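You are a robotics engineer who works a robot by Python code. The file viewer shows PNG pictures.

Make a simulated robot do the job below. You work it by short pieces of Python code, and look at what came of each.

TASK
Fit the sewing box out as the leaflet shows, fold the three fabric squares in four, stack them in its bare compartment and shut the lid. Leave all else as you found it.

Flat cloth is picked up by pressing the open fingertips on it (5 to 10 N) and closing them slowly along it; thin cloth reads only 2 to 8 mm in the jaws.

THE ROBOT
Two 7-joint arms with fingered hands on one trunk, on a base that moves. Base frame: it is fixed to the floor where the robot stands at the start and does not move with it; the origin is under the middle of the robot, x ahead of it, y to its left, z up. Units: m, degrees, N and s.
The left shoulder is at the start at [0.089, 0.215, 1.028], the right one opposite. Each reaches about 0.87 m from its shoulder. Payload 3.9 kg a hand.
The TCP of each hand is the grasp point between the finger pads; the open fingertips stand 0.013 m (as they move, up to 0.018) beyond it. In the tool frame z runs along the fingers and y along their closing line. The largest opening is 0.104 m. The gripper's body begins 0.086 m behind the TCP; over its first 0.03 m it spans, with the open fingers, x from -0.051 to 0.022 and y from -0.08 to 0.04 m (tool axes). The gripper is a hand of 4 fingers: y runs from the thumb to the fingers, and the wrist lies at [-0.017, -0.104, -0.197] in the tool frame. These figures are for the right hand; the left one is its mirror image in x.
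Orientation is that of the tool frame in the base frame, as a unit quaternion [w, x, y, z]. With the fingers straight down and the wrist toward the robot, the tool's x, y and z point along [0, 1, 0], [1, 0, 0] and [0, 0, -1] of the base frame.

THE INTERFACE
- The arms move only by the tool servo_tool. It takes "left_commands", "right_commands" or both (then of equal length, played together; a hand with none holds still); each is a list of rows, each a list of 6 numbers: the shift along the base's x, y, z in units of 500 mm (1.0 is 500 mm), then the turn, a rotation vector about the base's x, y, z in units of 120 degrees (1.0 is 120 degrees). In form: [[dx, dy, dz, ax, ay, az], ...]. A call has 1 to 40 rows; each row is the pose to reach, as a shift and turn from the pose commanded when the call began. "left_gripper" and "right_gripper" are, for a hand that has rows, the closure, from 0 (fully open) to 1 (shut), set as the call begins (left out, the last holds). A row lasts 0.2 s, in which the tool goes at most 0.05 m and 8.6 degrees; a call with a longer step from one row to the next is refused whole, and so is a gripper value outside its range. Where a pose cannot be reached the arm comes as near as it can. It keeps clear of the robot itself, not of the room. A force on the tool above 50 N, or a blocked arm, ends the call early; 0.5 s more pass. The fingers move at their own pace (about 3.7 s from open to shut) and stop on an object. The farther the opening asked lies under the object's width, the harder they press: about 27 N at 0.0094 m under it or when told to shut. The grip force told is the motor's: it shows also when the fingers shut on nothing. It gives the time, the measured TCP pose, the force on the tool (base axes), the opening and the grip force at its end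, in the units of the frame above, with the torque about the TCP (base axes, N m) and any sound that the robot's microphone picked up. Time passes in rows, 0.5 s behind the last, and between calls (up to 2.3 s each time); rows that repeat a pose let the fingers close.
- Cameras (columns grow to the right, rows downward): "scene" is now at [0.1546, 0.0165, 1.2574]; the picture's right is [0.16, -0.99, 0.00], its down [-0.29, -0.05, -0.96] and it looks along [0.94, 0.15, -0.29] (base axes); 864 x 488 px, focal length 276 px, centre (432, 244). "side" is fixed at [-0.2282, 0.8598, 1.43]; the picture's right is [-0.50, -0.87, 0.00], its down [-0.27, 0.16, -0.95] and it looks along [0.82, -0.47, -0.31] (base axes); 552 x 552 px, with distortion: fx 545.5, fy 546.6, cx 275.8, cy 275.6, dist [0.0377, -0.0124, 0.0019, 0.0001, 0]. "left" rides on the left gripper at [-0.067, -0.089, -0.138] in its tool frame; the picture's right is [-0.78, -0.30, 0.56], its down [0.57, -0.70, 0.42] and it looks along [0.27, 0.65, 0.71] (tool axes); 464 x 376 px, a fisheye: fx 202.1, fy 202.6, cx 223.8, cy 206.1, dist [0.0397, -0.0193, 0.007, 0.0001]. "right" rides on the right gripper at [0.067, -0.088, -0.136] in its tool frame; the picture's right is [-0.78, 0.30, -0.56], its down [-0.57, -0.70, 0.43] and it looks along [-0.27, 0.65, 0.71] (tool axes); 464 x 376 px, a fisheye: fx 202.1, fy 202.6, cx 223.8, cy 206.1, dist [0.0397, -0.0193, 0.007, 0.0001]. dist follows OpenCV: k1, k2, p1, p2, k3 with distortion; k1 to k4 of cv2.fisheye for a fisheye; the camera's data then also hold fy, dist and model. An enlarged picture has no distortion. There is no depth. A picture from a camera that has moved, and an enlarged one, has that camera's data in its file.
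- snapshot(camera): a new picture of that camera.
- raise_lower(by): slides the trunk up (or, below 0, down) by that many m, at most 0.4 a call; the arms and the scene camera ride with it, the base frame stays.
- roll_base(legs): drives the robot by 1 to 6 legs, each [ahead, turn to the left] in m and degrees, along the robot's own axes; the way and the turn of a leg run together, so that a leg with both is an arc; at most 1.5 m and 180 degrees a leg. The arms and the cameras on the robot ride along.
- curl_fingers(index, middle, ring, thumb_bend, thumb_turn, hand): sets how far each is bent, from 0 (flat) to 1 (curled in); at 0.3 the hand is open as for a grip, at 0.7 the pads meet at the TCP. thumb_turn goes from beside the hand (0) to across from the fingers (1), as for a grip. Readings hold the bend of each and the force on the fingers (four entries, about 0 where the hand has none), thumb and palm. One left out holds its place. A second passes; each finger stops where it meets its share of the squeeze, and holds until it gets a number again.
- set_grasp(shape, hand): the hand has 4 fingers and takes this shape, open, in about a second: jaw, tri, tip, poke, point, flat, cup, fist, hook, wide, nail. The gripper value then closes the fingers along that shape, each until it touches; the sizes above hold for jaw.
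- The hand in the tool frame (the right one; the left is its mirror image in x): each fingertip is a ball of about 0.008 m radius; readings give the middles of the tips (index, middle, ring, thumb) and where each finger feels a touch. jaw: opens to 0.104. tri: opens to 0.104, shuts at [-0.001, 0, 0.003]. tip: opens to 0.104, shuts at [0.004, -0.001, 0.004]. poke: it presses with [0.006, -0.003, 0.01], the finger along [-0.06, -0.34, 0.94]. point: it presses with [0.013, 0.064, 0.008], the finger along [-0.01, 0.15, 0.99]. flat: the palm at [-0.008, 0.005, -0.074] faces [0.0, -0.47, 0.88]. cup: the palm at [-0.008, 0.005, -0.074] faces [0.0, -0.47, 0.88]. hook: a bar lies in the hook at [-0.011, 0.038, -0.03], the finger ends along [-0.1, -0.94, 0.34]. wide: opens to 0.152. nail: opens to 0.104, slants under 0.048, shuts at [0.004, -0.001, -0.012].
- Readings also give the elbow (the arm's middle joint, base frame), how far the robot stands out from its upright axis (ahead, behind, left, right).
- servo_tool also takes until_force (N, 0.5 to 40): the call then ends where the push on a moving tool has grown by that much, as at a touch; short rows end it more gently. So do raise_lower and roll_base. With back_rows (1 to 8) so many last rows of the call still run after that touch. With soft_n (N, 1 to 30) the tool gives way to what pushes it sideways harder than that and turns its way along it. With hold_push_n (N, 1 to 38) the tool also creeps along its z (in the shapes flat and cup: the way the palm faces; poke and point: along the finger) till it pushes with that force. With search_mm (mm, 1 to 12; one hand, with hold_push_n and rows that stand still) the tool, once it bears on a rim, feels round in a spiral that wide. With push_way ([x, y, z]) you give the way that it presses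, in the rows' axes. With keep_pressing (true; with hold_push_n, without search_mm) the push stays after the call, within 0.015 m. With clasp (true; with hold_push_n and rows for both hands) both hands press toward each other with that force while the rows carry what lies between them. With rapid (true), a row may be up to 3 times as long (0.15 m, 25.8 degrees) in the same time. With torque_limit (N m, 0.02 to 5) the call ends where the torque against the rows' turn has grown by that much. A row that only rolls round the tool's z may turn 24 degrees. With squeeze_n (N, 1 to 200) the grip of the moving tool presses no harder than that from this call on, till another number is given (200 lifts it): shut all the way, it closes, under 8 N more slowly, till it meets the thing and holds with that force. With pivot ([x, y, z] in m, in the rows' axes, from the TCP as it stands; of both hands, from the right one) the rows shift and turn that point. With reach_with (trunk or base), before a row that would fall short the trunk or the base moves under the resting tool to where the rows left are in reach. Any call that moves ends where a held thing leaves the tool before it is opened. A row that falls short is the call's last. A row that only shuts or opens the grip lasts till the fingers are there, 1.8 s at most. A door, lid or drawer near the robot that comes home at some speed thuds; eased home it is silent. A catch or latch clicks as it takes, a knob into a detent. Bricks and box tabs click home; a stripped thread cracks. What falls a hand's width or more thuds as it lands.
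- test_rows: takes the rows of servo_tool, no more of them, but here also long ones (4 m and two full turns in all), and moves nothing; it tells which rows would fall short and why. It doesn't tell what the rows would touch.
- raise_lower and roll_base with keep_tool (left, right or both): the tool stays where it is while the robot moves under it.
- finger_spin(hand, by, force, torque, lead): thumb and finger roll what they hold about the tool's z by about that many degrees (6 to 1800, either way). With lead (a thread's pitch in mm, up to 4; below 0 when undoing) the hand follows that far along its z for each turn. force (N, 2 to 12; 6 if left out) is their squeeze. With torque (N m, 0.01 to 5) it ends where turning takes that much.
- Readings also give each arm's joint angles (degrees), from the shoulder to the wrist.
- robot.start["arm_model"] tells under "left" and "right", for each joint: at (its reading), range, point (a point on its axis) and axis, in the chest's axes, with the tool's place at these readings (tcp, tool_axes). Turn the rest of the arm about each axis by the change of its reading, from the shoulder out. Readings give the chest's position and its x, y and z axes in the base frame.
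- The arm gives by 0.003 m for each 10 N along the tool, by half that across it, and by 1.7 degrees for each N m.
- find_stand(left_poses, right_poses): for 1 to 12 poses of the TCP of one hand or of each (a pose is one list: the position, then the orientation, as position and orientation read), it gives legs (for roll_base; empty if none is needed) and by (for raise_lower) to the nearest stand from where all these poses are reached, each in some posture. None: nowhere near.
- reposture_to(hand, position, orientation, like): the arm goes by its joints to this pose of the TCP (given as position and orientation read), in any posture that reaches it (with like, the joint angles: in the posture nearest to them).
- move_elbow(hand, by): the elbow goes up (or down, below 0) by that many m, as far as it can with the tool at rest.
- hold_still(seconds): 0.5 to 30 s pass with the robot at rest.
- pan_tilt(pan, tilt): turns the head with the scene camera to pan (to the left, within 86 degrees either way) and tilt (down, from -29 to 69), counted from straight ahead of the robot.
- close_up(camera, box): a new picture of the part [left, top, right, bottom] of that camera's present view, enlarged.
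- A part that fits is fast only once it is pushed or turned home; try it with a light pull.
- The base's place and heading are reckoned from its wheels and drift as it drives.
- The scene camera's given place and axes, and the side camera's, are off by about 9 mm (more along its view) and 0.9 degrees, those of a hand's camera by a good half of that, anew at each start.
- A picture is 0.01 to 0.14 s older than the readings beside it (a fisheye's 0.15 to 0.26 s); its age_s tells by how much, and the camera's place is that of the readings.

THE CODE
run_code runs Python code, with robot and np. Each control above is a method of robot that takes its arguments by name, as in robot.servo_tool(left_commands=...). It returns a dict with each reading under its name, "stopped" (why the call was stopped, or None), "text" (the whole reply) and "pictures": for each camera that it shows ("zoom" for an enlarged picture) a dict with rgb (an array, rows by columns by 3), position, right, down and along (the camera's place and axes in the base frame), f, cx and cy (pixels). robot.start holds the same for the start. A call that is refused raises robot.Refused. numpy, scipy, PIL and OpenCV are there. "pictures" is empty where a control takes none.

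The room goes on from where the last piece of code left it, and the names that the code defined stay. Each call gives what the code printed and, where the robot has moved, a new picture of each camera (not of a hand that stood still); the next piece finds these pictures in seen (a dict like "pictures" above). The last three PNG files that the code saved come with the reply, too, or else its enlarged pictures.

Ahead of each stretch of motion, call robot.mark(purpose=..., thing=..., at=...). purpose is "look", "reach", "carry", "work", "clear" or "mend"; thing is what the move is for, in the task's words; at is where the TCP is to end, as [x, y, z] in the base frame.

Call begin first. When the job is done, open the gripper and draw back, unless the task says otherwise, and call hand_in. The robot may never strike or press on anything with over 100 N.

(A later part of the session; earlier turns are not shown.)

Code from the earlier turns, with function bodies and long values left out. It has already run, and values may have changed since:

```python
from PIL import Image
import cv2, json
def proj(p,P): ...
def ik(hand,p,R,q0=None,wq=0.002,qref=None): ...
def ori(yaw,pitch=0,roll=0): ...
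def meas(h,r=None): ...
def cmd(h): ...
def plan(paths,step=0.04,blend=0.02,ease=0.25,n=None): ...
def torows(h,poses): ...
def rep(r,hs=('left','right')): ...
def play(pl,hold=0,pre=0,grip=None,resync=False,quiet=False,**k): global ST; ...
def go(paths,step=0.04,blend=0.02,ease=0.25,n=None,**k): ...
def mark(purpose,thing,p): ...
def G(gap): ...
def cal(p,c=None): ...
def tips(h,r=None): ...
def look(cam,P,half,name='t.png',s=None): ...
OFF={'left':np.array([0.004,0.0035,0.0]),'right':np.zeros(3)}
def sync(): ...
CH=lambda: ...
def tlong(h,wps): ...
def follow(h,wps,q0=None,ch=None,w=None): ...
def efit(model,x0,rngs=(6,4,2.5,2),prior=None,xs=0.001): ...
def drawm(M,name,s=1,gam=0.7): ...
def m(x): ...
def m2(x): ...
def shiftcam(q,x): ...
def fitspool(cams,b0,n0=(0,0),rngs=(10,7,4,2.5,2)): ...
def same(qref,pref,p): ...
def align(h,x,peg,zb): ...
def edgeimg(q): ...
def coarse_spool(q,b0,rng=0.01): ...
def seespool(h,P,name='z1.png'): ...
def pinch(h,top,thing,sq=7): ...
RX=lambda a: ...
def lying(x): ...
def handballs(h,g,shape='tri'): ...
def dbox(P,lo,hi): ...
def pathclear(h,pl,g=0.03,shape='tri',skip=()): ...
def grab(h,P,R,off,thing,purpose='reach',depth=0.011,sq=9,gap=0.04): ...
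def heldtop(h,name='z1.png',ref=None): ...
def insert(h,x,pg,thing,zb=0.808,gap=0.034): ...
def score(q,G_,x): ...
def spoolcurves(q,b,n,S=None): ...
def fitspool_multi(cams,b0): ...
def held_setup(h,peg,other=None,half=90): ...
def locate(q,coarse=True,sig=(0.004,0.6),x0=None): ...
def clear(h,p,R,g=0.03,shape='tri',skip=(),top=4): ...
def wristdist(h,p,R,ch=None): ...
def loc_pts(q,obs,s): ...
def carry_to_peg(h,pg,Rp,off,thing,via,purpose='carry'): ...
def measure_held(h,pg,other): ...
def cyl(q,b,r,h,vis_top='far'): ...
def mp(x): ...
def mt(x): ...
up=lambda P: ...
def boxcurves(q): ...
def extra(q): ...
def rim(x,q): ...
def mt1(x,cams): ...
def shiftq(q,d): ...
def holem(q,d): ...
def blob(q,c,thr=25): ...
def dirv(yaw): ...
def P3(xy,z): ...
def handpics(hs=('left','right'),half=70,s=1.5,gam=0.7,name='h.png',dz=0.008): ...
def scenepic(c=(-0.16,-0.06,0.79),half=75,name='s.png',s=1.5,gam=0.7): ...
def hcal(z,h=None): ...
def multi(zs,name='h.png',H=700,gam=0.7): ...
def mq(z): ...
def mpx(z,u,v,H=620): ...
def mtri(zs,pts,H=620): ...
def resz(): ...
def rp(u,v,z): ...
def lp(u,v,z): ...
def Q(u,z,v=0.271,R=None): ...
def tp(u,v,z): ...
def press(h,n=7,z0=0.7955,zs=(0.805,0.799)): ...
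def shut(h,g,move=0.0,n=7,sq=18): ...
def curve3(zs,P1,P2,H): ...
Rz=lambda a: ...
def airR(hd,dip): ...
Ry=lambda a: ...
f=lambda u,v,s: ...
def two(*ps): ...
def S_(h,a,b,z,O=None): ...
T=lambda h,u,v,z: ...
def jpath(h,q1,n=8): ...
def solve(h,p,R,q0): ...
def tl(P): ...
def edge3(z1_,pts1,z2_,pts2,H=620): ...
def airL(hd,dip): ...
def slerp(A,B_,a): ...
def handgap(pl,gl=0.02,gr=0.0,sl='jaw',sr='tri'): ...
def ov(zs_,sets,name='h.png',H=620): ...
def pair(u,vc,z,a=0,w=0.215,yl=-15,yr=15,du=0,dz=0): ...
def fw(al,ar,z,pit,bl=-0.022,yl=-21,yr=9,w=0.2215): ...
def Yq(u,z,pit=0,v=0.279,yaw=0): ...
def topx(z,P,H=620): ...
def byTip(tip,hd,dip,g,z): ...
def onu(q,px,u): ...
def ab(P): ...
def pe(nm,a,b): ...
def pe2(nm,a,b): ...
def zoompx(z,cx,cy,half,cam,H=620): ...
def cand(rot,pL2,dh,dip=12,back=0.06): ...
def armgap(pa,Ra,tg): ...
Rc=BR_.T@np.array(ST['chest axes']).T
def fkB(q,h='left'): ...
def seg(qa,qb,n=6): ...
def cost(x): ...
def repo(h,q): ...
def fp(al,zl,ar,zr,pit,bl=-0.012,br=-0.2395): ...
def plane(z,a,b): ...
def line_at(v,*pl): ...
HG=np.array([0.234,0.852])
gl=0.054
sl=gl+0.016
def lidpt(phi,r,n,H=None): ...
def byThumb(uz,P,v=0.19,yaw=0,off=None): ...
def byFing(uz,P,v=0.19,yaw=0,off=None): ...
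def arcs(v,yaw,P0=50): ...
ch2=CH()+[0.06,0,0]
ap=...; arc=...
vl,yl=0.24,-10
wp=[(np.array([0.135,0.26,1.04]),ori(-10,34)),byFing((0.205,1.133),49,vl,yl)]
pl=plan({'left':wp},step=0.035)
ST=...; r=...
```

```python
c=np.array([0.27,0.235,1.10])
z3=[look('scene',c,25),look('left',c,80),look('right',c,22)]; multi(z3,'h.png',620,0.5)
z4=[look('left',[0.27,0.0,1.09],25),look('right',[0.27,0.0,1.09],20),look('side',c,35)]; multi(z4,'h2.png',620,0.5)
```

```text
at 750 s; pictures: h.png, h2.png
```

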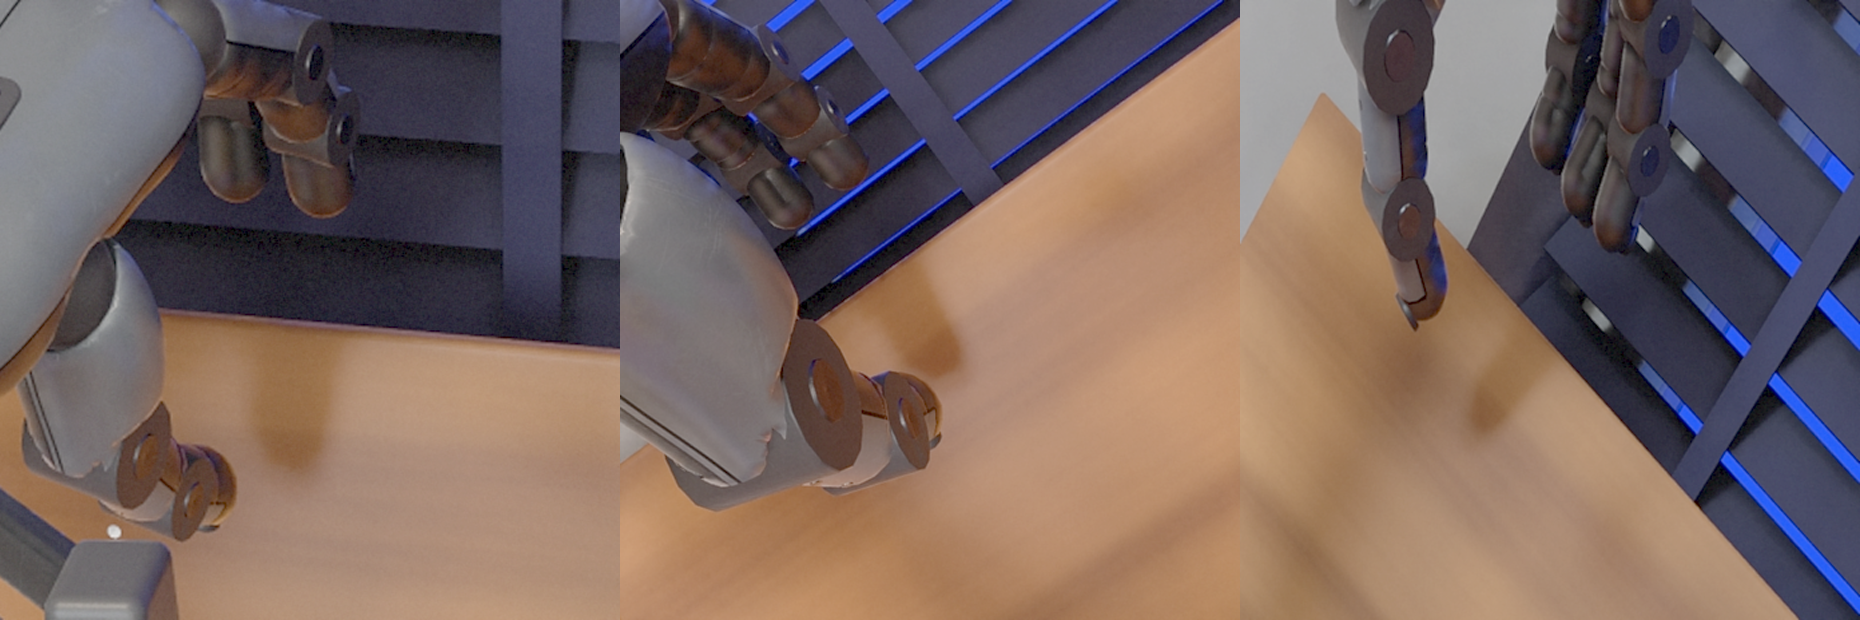

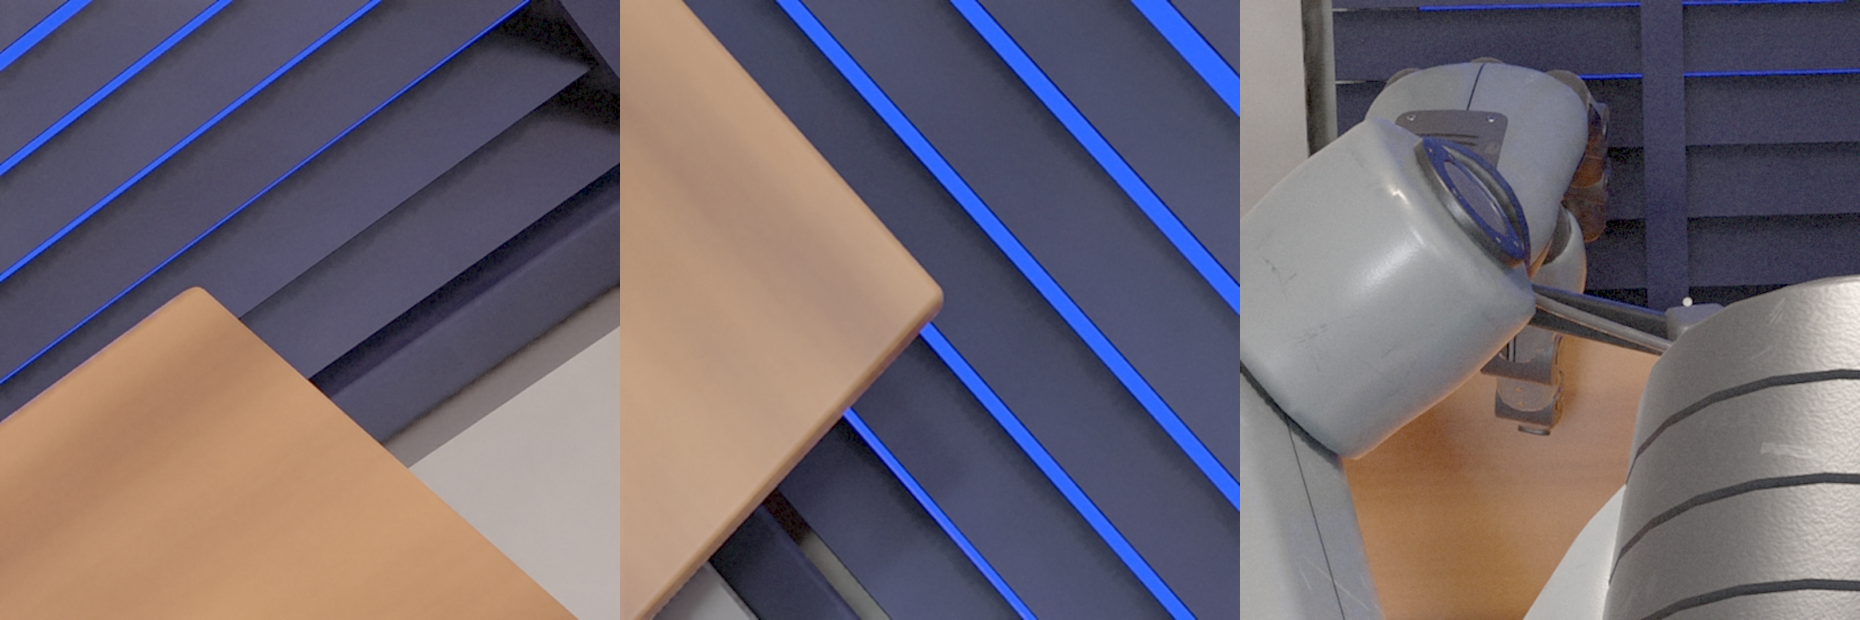

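```python
pl=[plane(z3[0],(163,311),(619,349)),plane(z3[1],(820,320),(1239,18)),plane(z3[2],(1323,93),(1795,619))]
for v in (0.15,0.24,0.3): print(v,line_at(v,*pl),line_at(v,pl[1],pl[2]),line_at(v,pl[0],pl[1]),line_at(v,pl[0],pl[2]))
print('idx',mtri(z3,[(320,187),(840,163),(1615,228)]))
print('mid',mtri(z3,[(233,175),(786,203),(1583,197)]))
print('thumb',mtri(z3,[(208,487),(912,405),(1425,297)]))
print('blind',mtri(z3,[(531,250),(945,143),(1752,365)]))
print(tips('left'))
print('corner',mtri(z4[:2],[(198,288),(942,297)]))
multi(z3,'h.png',620)
```

```text
0.15 [0.2595 1.103 ] [0.2728 1.1028] [0.2439 1.1081] [0.2589 1.1019]
0.24 [0.2569 1.103 ] [0.2636 1.1029] [0.2491 1.1056] [0.2566 1.1025]
0.3 [0.2552 1.103 ] [0.2574 1.103 ] [0.2526 1.1039] [0.2551 1.1029]
idx (array([0.2563, 0.2269, 1.1352]), array([2.3, 2.1, 1.5]))
mid (array([0.26  , 0.2472, 1.135 ]), array([2.5, 2. , 1.9]))
thumb (array([0.2124, 0.2419, 1.0841]), array([1.6, 1.6, 0.3]))
blind (array([0.2872, 0.1879, 1.1255]), array([13.7, 12.1, 19.5]))
[[0.259  0.2277 1.1365]
 [0.2627 0.248  1.1356]
 [0.2647 0.2703 1.1392]
 [0.2164 0.2459 1.0842]]
corner (array([0.2684, 0.003 , 1.1029]), array([1.8, 1.8]))
at 750 s; pictures: h.png
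```

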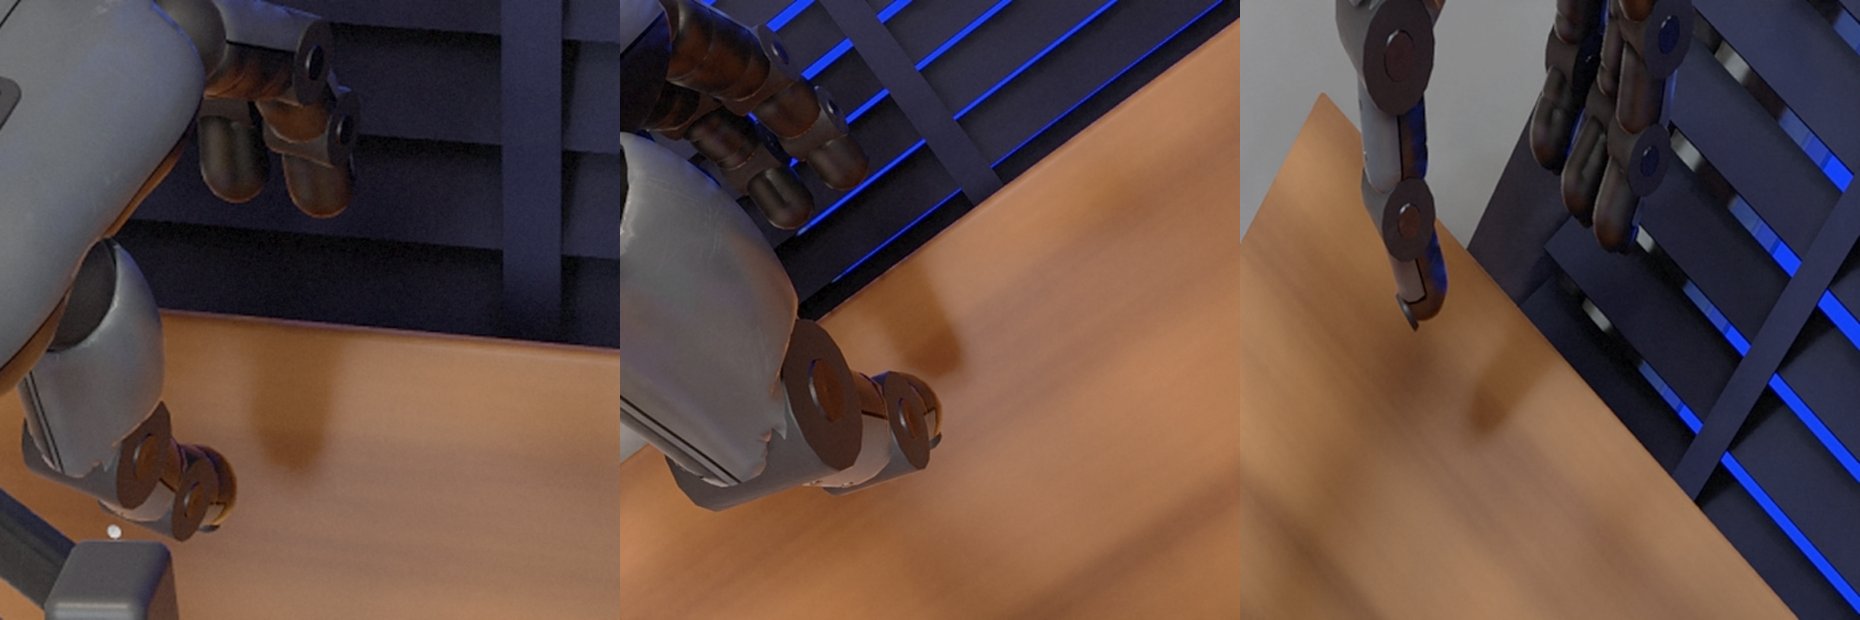

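```python
ps=[robot.snapshot(camera=c)['pictures'][c] for c in ('scene','left','right','side')]
Image.fromarray(ps[0]['rgb']).resize((1728,976),Image.LANCZOS).save('a.png')
Image.fromarray(np.hstack([cv2.resize(ps[1]['rgb'],(928,752),interpolation=cv2.INTER_CUBIC),cv2.resize(ps[2]['rgb'],(928,752),interpolation=cv2.INTER_CUBIC)])).save('b.png')
Image.fromarray(ps[3]['rgb']).resize((1104,1104),Image.LANCZOS).save('c.png')
for nm,P in dict(fr=(0,0,0.848),fl=(0,0.37,0.848),br=(0.23,0,0.848),bl=(0.23,0.37,0.848),tr=(0.264,0,1.103),tl=(0.262,0.37,1.103)).items():
    print(nm,[ (np.array(proj(cal(p,c),np.array(P,float)))*2).round(0) for p,c in zip(ps,('scene','left','right','side'))])
```

```text
fr [array([960., 555.]), array([1291.,  712.]), array([315., 290.]), array([641., 663.])]
fl [array([700., 510.]), array([ 533., 1219.]), array([192., 115.]), array([356., 679.])]
br [array([976., 447.]), array([945., 563.]), array([445., 279.]), array([608., 602.])]
bl [array([760., 417.]), array([529., 863.]), array([314., 136.]), array([362., 614.])]
tr [array([1003.,  282.]), array([800., 243.]), array([585., 144.]), array([607., 432.])]
tl [array([743., 260.]), array([297., 613.]), array([410.,  19.]), array([353., 439.])]
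at 750 s; pictures: a.png, b.png, c.png
```

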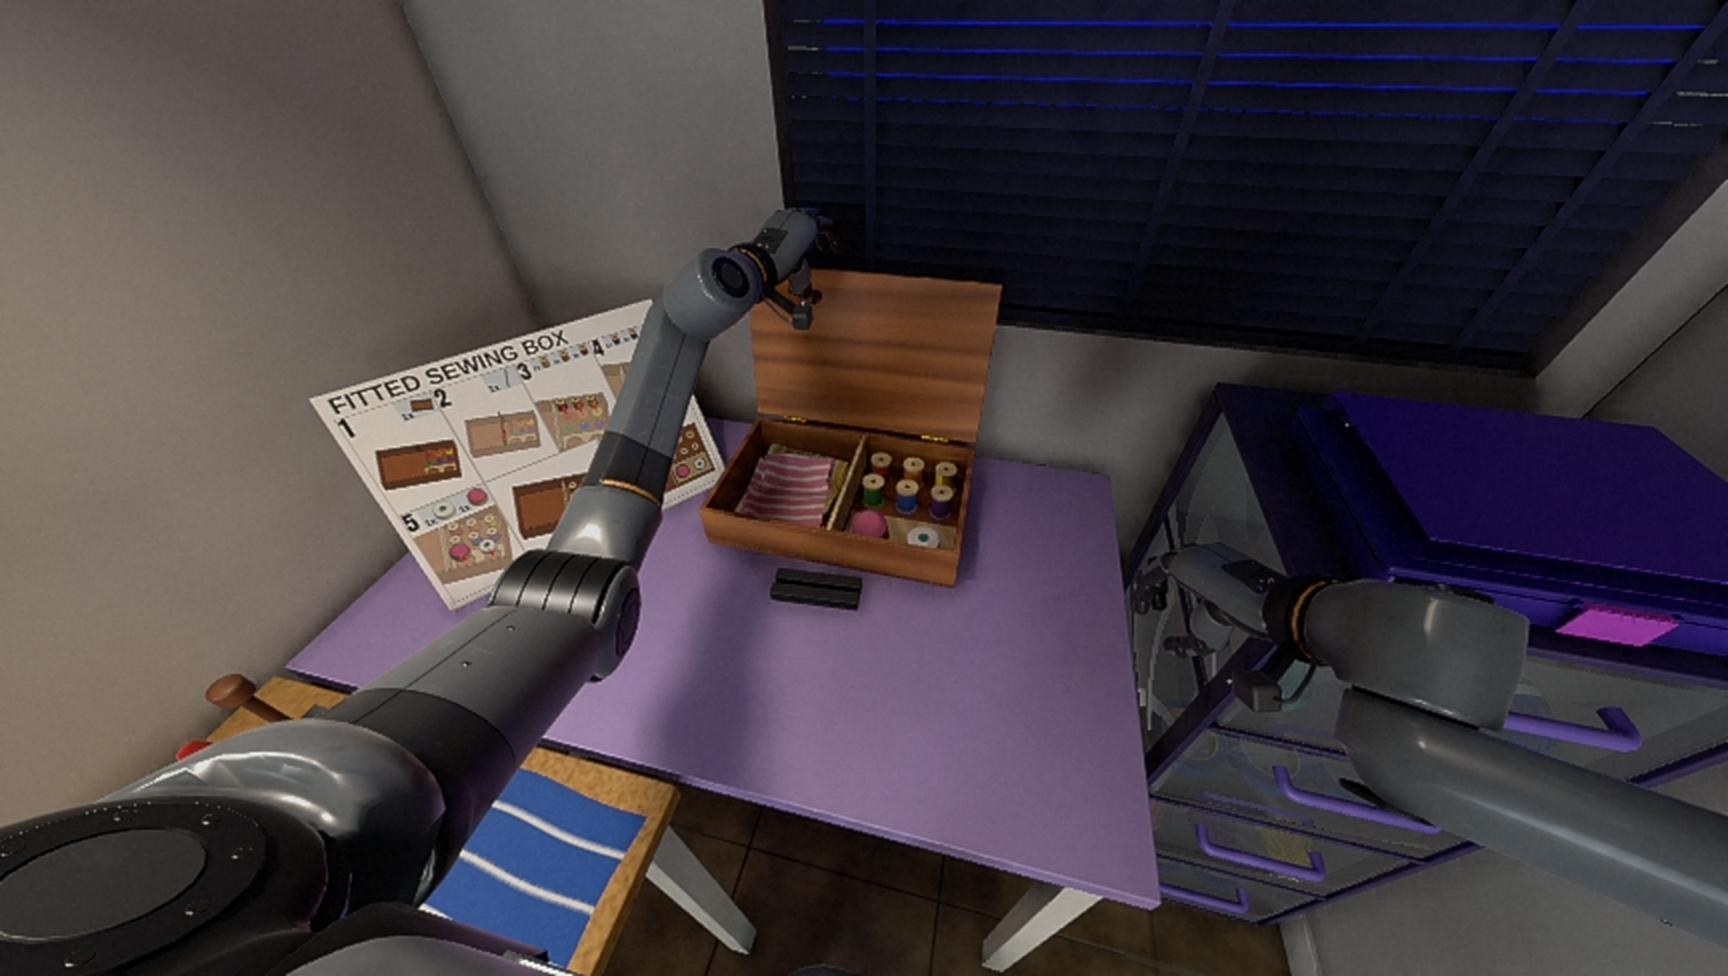

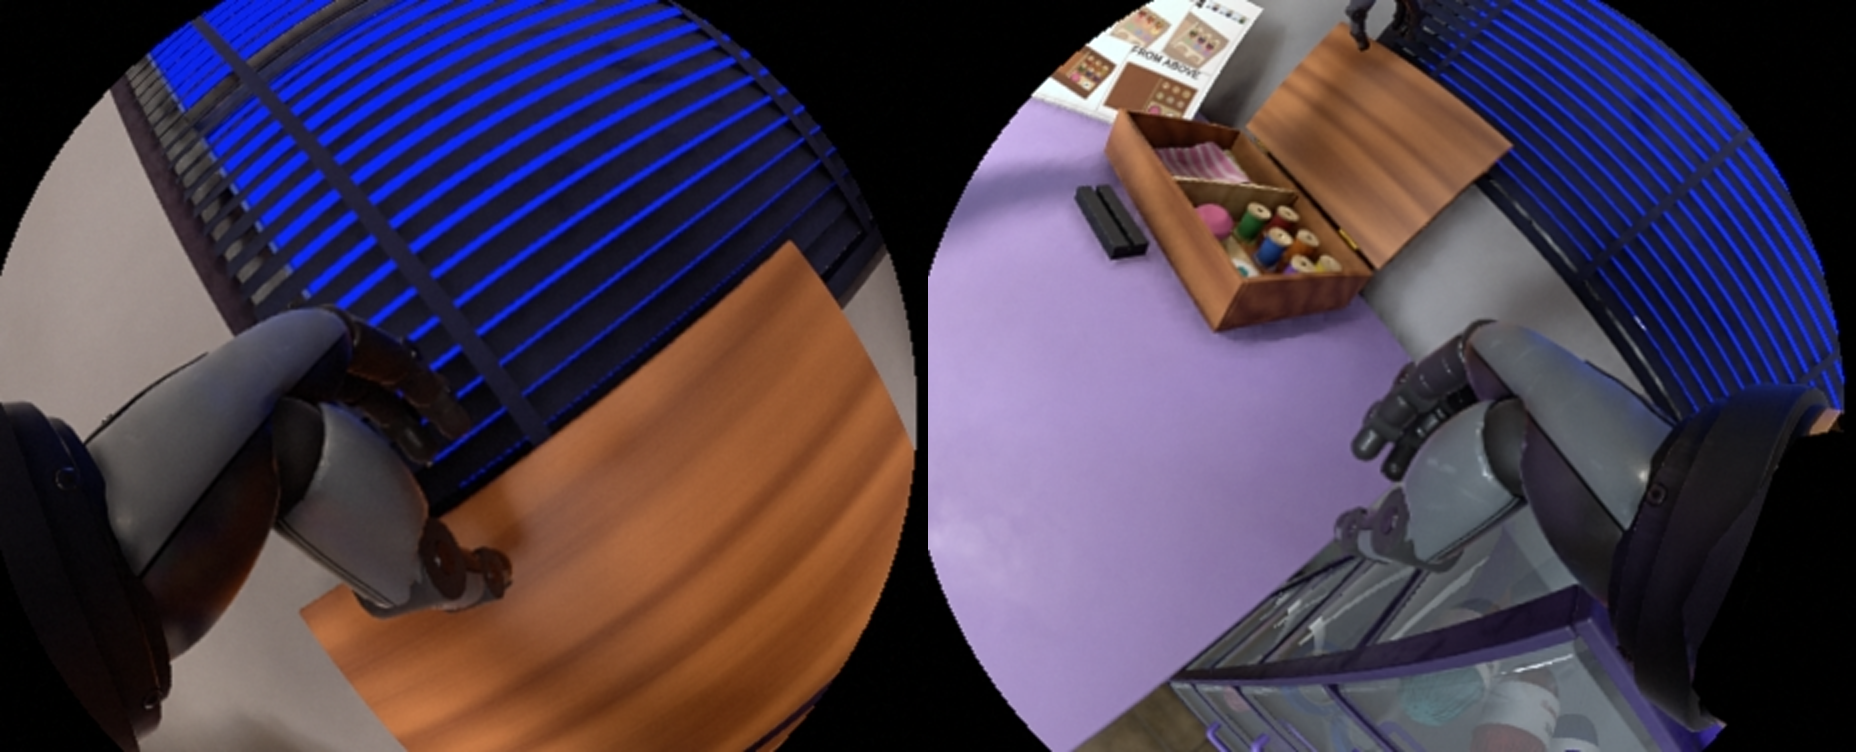

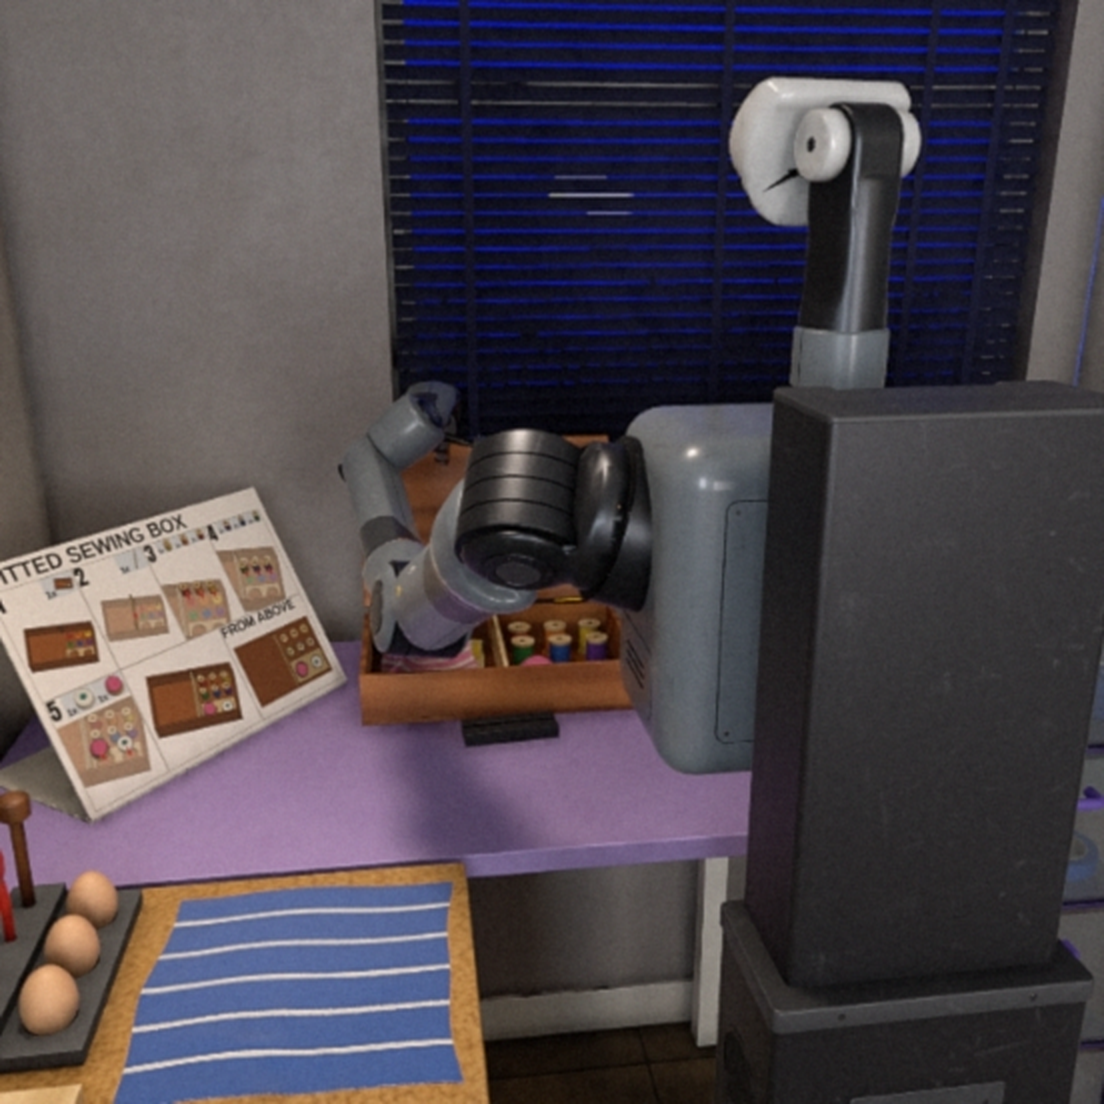

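```python
za=[look('scene',(0.235,0,0.855),14),look('right',(0.235,0,0.855),18),look('scene',(0.264,0,1.103),14)]
multi(za,'a.png',620)
zb=[look('right',(0.264,0,1.103),18),look('left',(0.264,0,1.103),18),look('right',(0,0,0.848),18)]
multi(zb,'b.png',620)
zc=[look('scene',(0,0,0.848),14),look('left',(0.262,0.37,1.103),24),look('right',(0.262,0.37,1.103),9)]
multi(zc,'c.png',620)
```

```text
at 750 s; pictures: a.png, b.png, c.png
```

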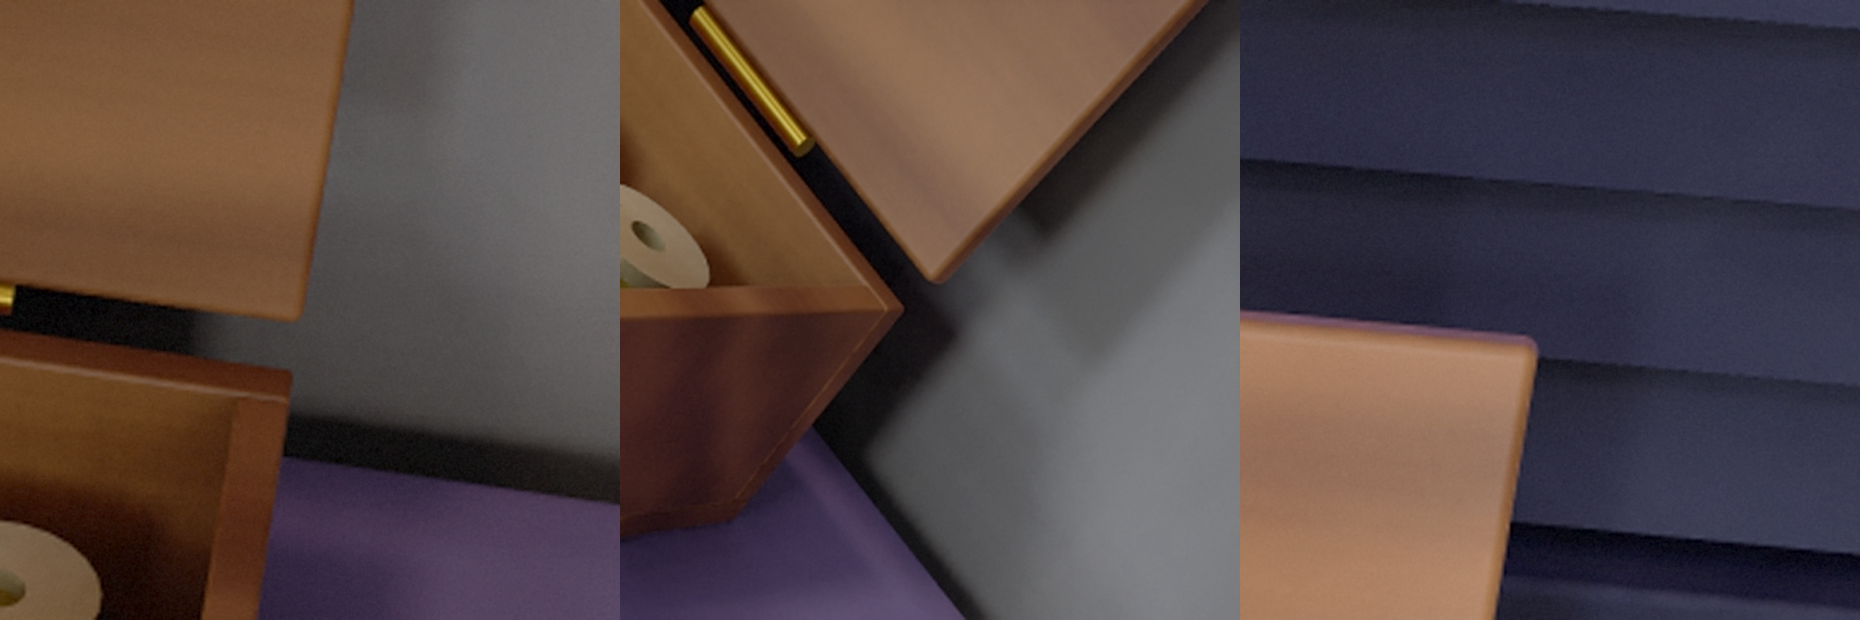

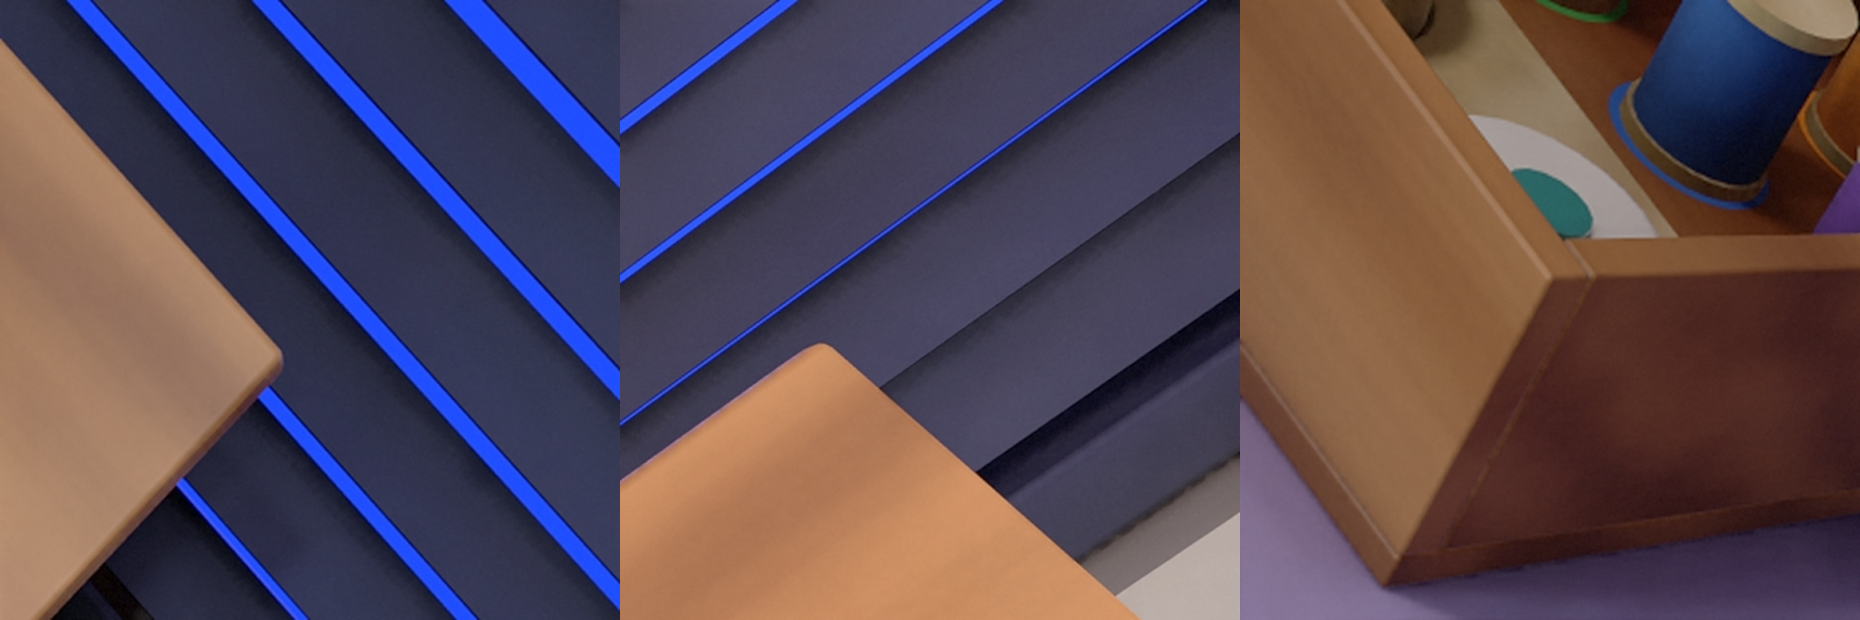

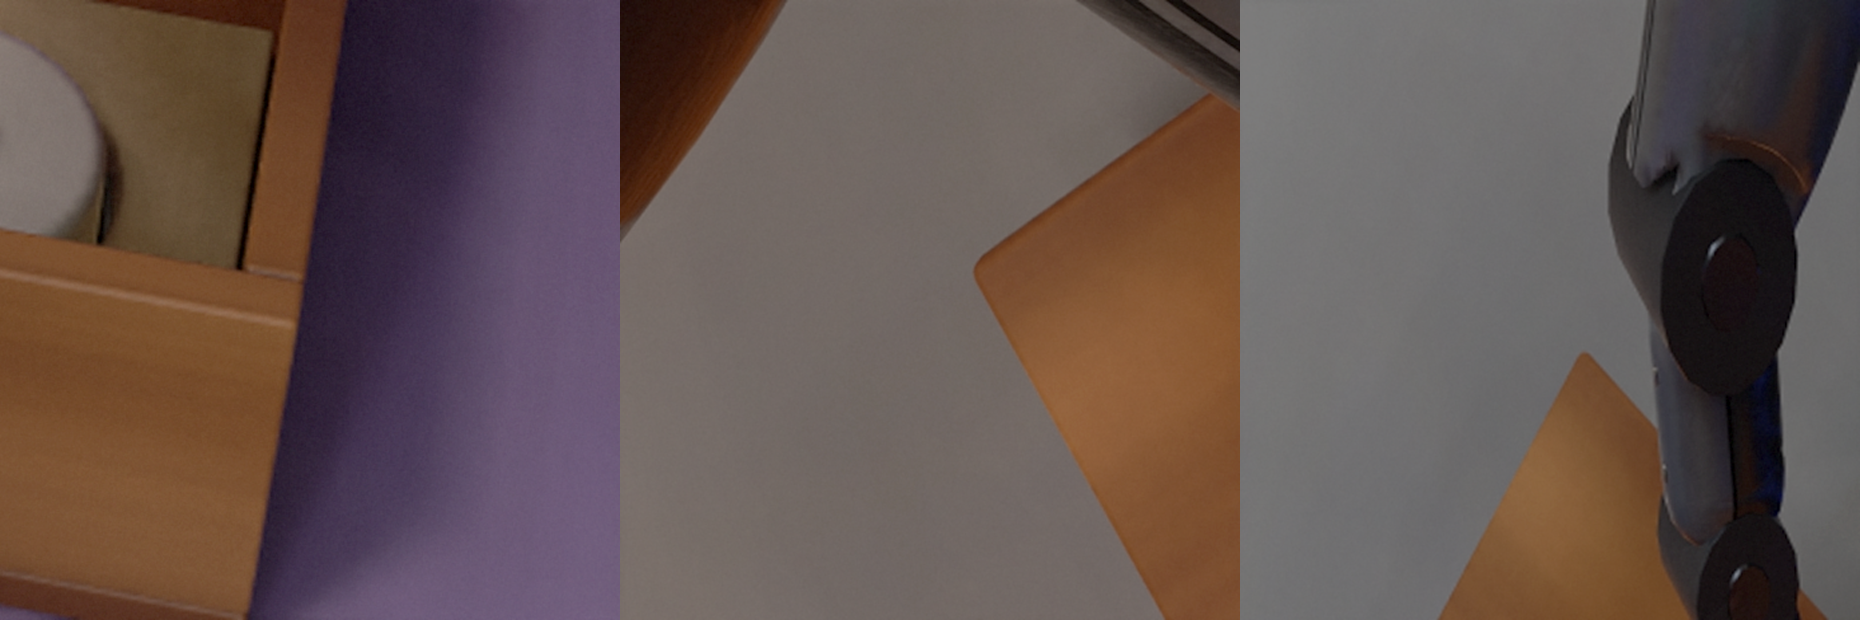

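```python
br=mtri(za[:2],[(292,372),(903,308)]); print('box back right',br)
lb=mtri(za[:2],[(300,320),(932,283)]); print('lid bottom right',lb)
tr=mtri([za[2],zb[0],zb[1]],[(1536,346),(279,360),(822,342)]); print('lid top right',tr, mtri([za[2],zb[0]],[(1536,346),(279,360)]),mtri([zb[0],zb[1]],[(279,360),(822,342)]))
fr=mtri([zc[0],zb[2]],[(296,325),(1549,280)]); print('box front right',fr)
tl=mtri(zc[1:],[(972,269),(1585,349)]); print('lid top left',tl)
d=tr[0]-lb[0]; print('lid len',np.linalg.norm(d),np.degrees(np.arctan2(d[2],-d[0])),'box depth',np.linalg.norm(br[0]-fr[0]))
print('hinge pin end',mtri(za[:2],[(14,300),(803,149)]))
```

```text
box back right (array([0.2131, 0.0012, 0.86  ]), array([0.4, 0.4]))
lid bottom right (array([0.2169, 0.0012, 0.8673]), array([0.5, 0.5]))
lid top right (array([0.2664, 0.0023, 1.1011]), array([3.9, 0.8, 4.4])) (array([0.2603, 0.0008, 1.0999]), array([0.4, 0.4])) (array([0.2683, 0.0031, 1.1029]), array([2.3, 2.3]))
box front right (array([-0.0109,  0.0014,  0.8581]), array([0.5, 0.5]))
lid top left (array([0.2502, 0.3542, 1.1032]), array([0.3, 0.3]))
lid len 0.23901788030458876 101.94045265550209 box depth 0.22393717987766618
hinge pin end (array([0.2168, 0.0448, 0.8636]), array([0.5, 0.5]))
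at 750 s; pictures: none, as the robot has not moved
```

```python
Z0=np.zeros(3)
for s_ in (0.07,0.085):
    sl=s_
    for P in (50,45,40,35):
        p,R=byFing((0.283,1.122),P,vl,yl,Z0); p2,R2=byFing((0.281,1.092),P,vl,yl,Z0)
        print(s_,P,p.round(3),wristdist('left',p,R),wristdist('left',p2,R2),'thumb',(p2+R2@np.array([0,-sl/2-0.001,0.003])).round(3))
sl=0.07
print(wristdist('left',*meas('left')))
```

```text
0.07 50 [0.257 0.245 1.098] 0.5745182280185679 0.5771602257770581 thumb [0.235 0.248 1.039]
0.07 45 [0.255 0.245 1.101] 0.5749722535216685 0.5765006988419754 thumb [0.23  0.249 1.043]
0.07 40 [0.253 0.245 1.103] 0.5779520475994789 0.578376069323384 thumb [0.226 0.25  1.048]
0.07 35 [0.252 0.245 1.106] 0.5833965026336088 0.5827477227835463 thumb [0.223 0.25  1.053]
0.085 50 [0.252 0.245 1.093] 0.570820800372965 0.5737968531613886 thumb [0.225 0.25  1.027]
0.085 45 [0.25  0.246 1.095] 0.5705474715810638 0.5723840229704078 thumb [0.22  0.251 1.033]
0.085 40 [0.248 0.246 1.099] 0.5728707527966269 0.5735704789046175 thumb [0.215 0.252 1.038]
0.085 35 [0.246 0.247 1.102] 0.5777418237867556 0.5773312348137856 thumb [0.21  0.252 1.044]
0.5523948199401921
at 750 s; pictures: none, as the robot has not moved
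```

```python
print([ (j['range']) for j in robot.start['arm_model']['left']['joints']] if 'joints' in robot.start['arm_model']['left'] else robot.start['arm_model']['left'])
HT=np.array([0.226,0.856])   # hinge in told coordinates (estimate)
sl=0.08
for P in (50,42):
    wps=[byFing((0.283,1.122),P,vl,yl,Z0),byFing((0.280,1.092),P,vl,yl,Z0)]
    print(P,tlong('left',wps))
    wps+=[byThumb(lidpt(f,r,-0.013,HT),P_,vl,yl,Z0) for f,r,P_ in [(90,0.19,P),(75,0.205,P+3),(60,0.215,50),(45,0.222,50),(30,0.228,50),(15,0.233,50),(5,0.236,50)]]
    print(tlong('left',wps)); follow('left',wps)
```

```text
{'at': [108.52, 88.13, -56.79, 104.65, 99.31, -98.47, 44.22], 'range': [[-66.0, 170.0], [-23.0, 147.0], [-147.0, 147.0], [2.0, 144.0], [-164.0, 164.0], [-115.0, 115.0], [-172.0, 172.0]], 'point': [[0.0698, 0.1535, 0.0001], [0.0893, 0.215, 0.026], [0.1161, 0.2907, 0.0588], [0.1959, 0.4527, 0.1549], [0.2614, 0.3985, 0.2295], [0.4069, 0.2817, 0.3801], [0.4398, 0.2818, 0.336]], 'axis': [[0.0001, -0.9553, -0.2956], [-0.3178, -0.2803, 0.9058], [-0.3095, -0.8723, -0.3785], [0.7568, 0.015, -0.6535], [-0.4787, 0.6935, -0.5385], [-0.5617, -0.7133, -0.4193], [-0.597, -0.0015, 0.8023]], 'slides': [False, False, False, False, False, False, False], 'tcp': [0.5101, 0.2654, 0.1829], 'tool_axes': [[0.0029, 1.0, 0.0041], [1.0, -0.0029, -0.0061], [-0.0061, 0.0041, -1.0]]}
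50 every row is in reach
every row is in reach
    [0.24 0.24 1.11] [  48.   20.   12.   55. -124.   26.  137.] 0.0 elbow [-0.3   0.29  1.05]
    [0.21 0.24 1.08] [  39.   16.   14.   65. -125.   26.  135.] 0.0 elbow [-0.33  0.28  1.01]
    [0.1  0.24 1.05] [  19.   11.   16.   94. -133.   34.  144.] 0.0 elbow [-0.42  0.27  0.95]
    [0.03 0.24 0.96] [   0.   13.    8.   99. -116.   21.  130.] 0.0 elbow [-0.51  0.28  0.92]
    [0.01 0.24 0.9 ] [ -4.   7.   5.  93. -91.  17.  98.] 0.0 elbow [-0.54  0.25  0.92]
42 every row is in reach
every row is in reach
    [0.24 0.24 1.11] [  48.   21.   12.   57. -129.   29.  142.] 0.0 elbow [-0.29  0.29  1.05]
    [0.22 0.24 1.08] [  44.   20.   11.   63. -136.   34.  149.] 0.0 elbow [-0.31  0.29  1.04]
    [0.11 0.24 1.05] [  19.   17.   12.   93. -133.   32.  151.] 0.0 elbow [-0.42  0.3   0.95]
    [0.03 0.24 0.96] [   0.   22.    3.   99. -119.   17.  142.] 0.0 elbow [-0.51  0.33  0.94]
    [0.01 0.24 0.9 ] [  -1.   40.  -14.   94. -112.   -4.  151.] 0.0 elbow [-0.52  0.4   0.98]
at 750 s; pictures: scene, side
```

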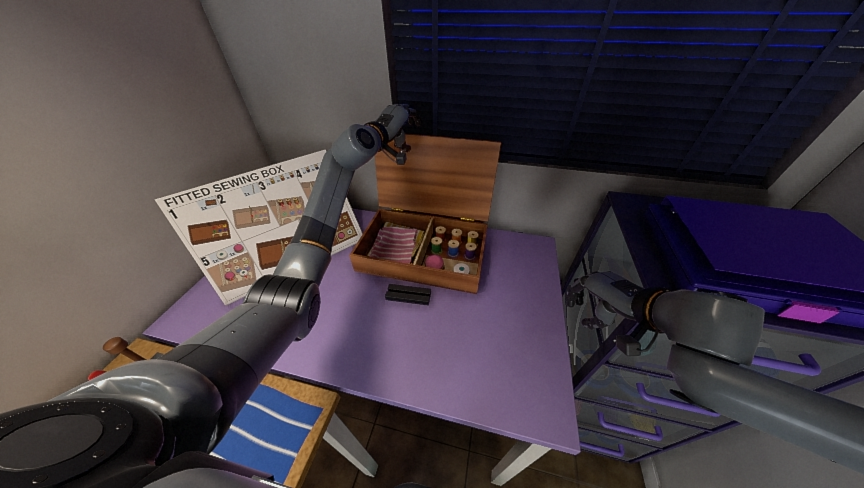

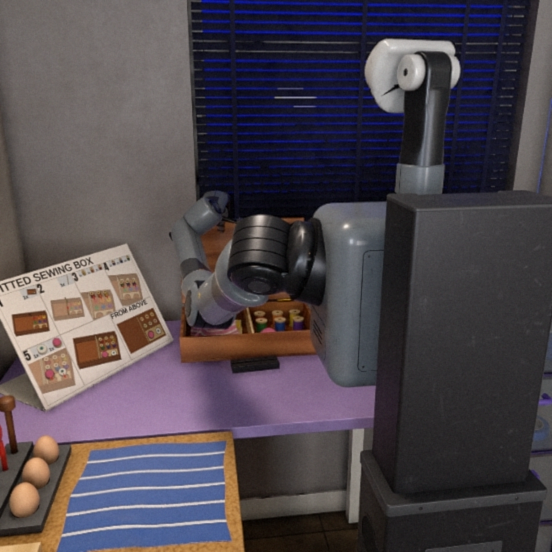

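```python
sl=0.078; gl=0.062
w1=byFing((0.279,1.122),44,vl,yl,Z0); w2=byFing((0.283,1.092),42,vl,yl,Z0)
mark('reach','lid of the sewing box',w2[0])
r=go({'left':[w1,w2]},step=0.012,blend=0.01,grip={'left':G(gl)},until_force=2.5)
print(tips('left')); print({k:r[k] for k in r if 'touch' in k or 'finger' in k and 'left' in k})
z5=[look('scene',(0.26,0.24,1.1),16),look('left',(0.26,0.24,1.1),70),look('right',(0.26,0.24,1.1),18)]
multi(z5,'h.png',620)
```

```text
resync left was off [-0.0013 -0.0005  0.0093]
t 752.2 stopped stopped in row 7 (left hand): the force on the tool changed by as much as was asked; the commanded pose now lies on the row's line, as far along as the tool got chest [-0.6092 -0.0101  1.2035]
  left p [0.2499 0.2452 1.0789] yaw -10.1 z [ 0.671 -0.118 -0.732] off [0. 0. 0.] F [ 1.  -0.9  2.3] gap 0.0618 grip 0.1 ff [2.2, 0.1, 0.0, 0.0, 0.1, 0.0] 
    q [50.8, 21.1, 11.4, 49.2, -128.7, 29.7, 140.0] elbow [-0.29  0.29  1.07]
  >> left_touch: [[-0.0104, 0.0342, 0.0072], -, -, -]
  >> left joints allow a turn about the tool's z of: [40.0, -20.0]
  >> stopped in row 7 (left hand): the force on the tool changed by as much as was asked; the commanded pose now lies on the row's line, as far along as the tool got
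[[0.2796 0.2297 1.1026]
 [0.2825 0.2506 1.1028]
 [0.2838 0.2725 1.105 ]
 [0.2237 0.2502 1.0498]]
{'left_finger_gap': 0.0618, 'left_finger forces': [2.2, 0.1, 0.0, 0.0, 0.1, 0.0], 'left_fingertips': [[-0.01, 0.0395, 0.0044], [0.0111, 0.0391, 0.0037], [0.0329, 0.0387, 0.0004], [0.0004, -0.0394, 0.0031]], 'left_touch': [[-0.0104, 0.0342, 0.0072], None, None, None]}
at 752 s; pictures: scene, left, side, h.png
```

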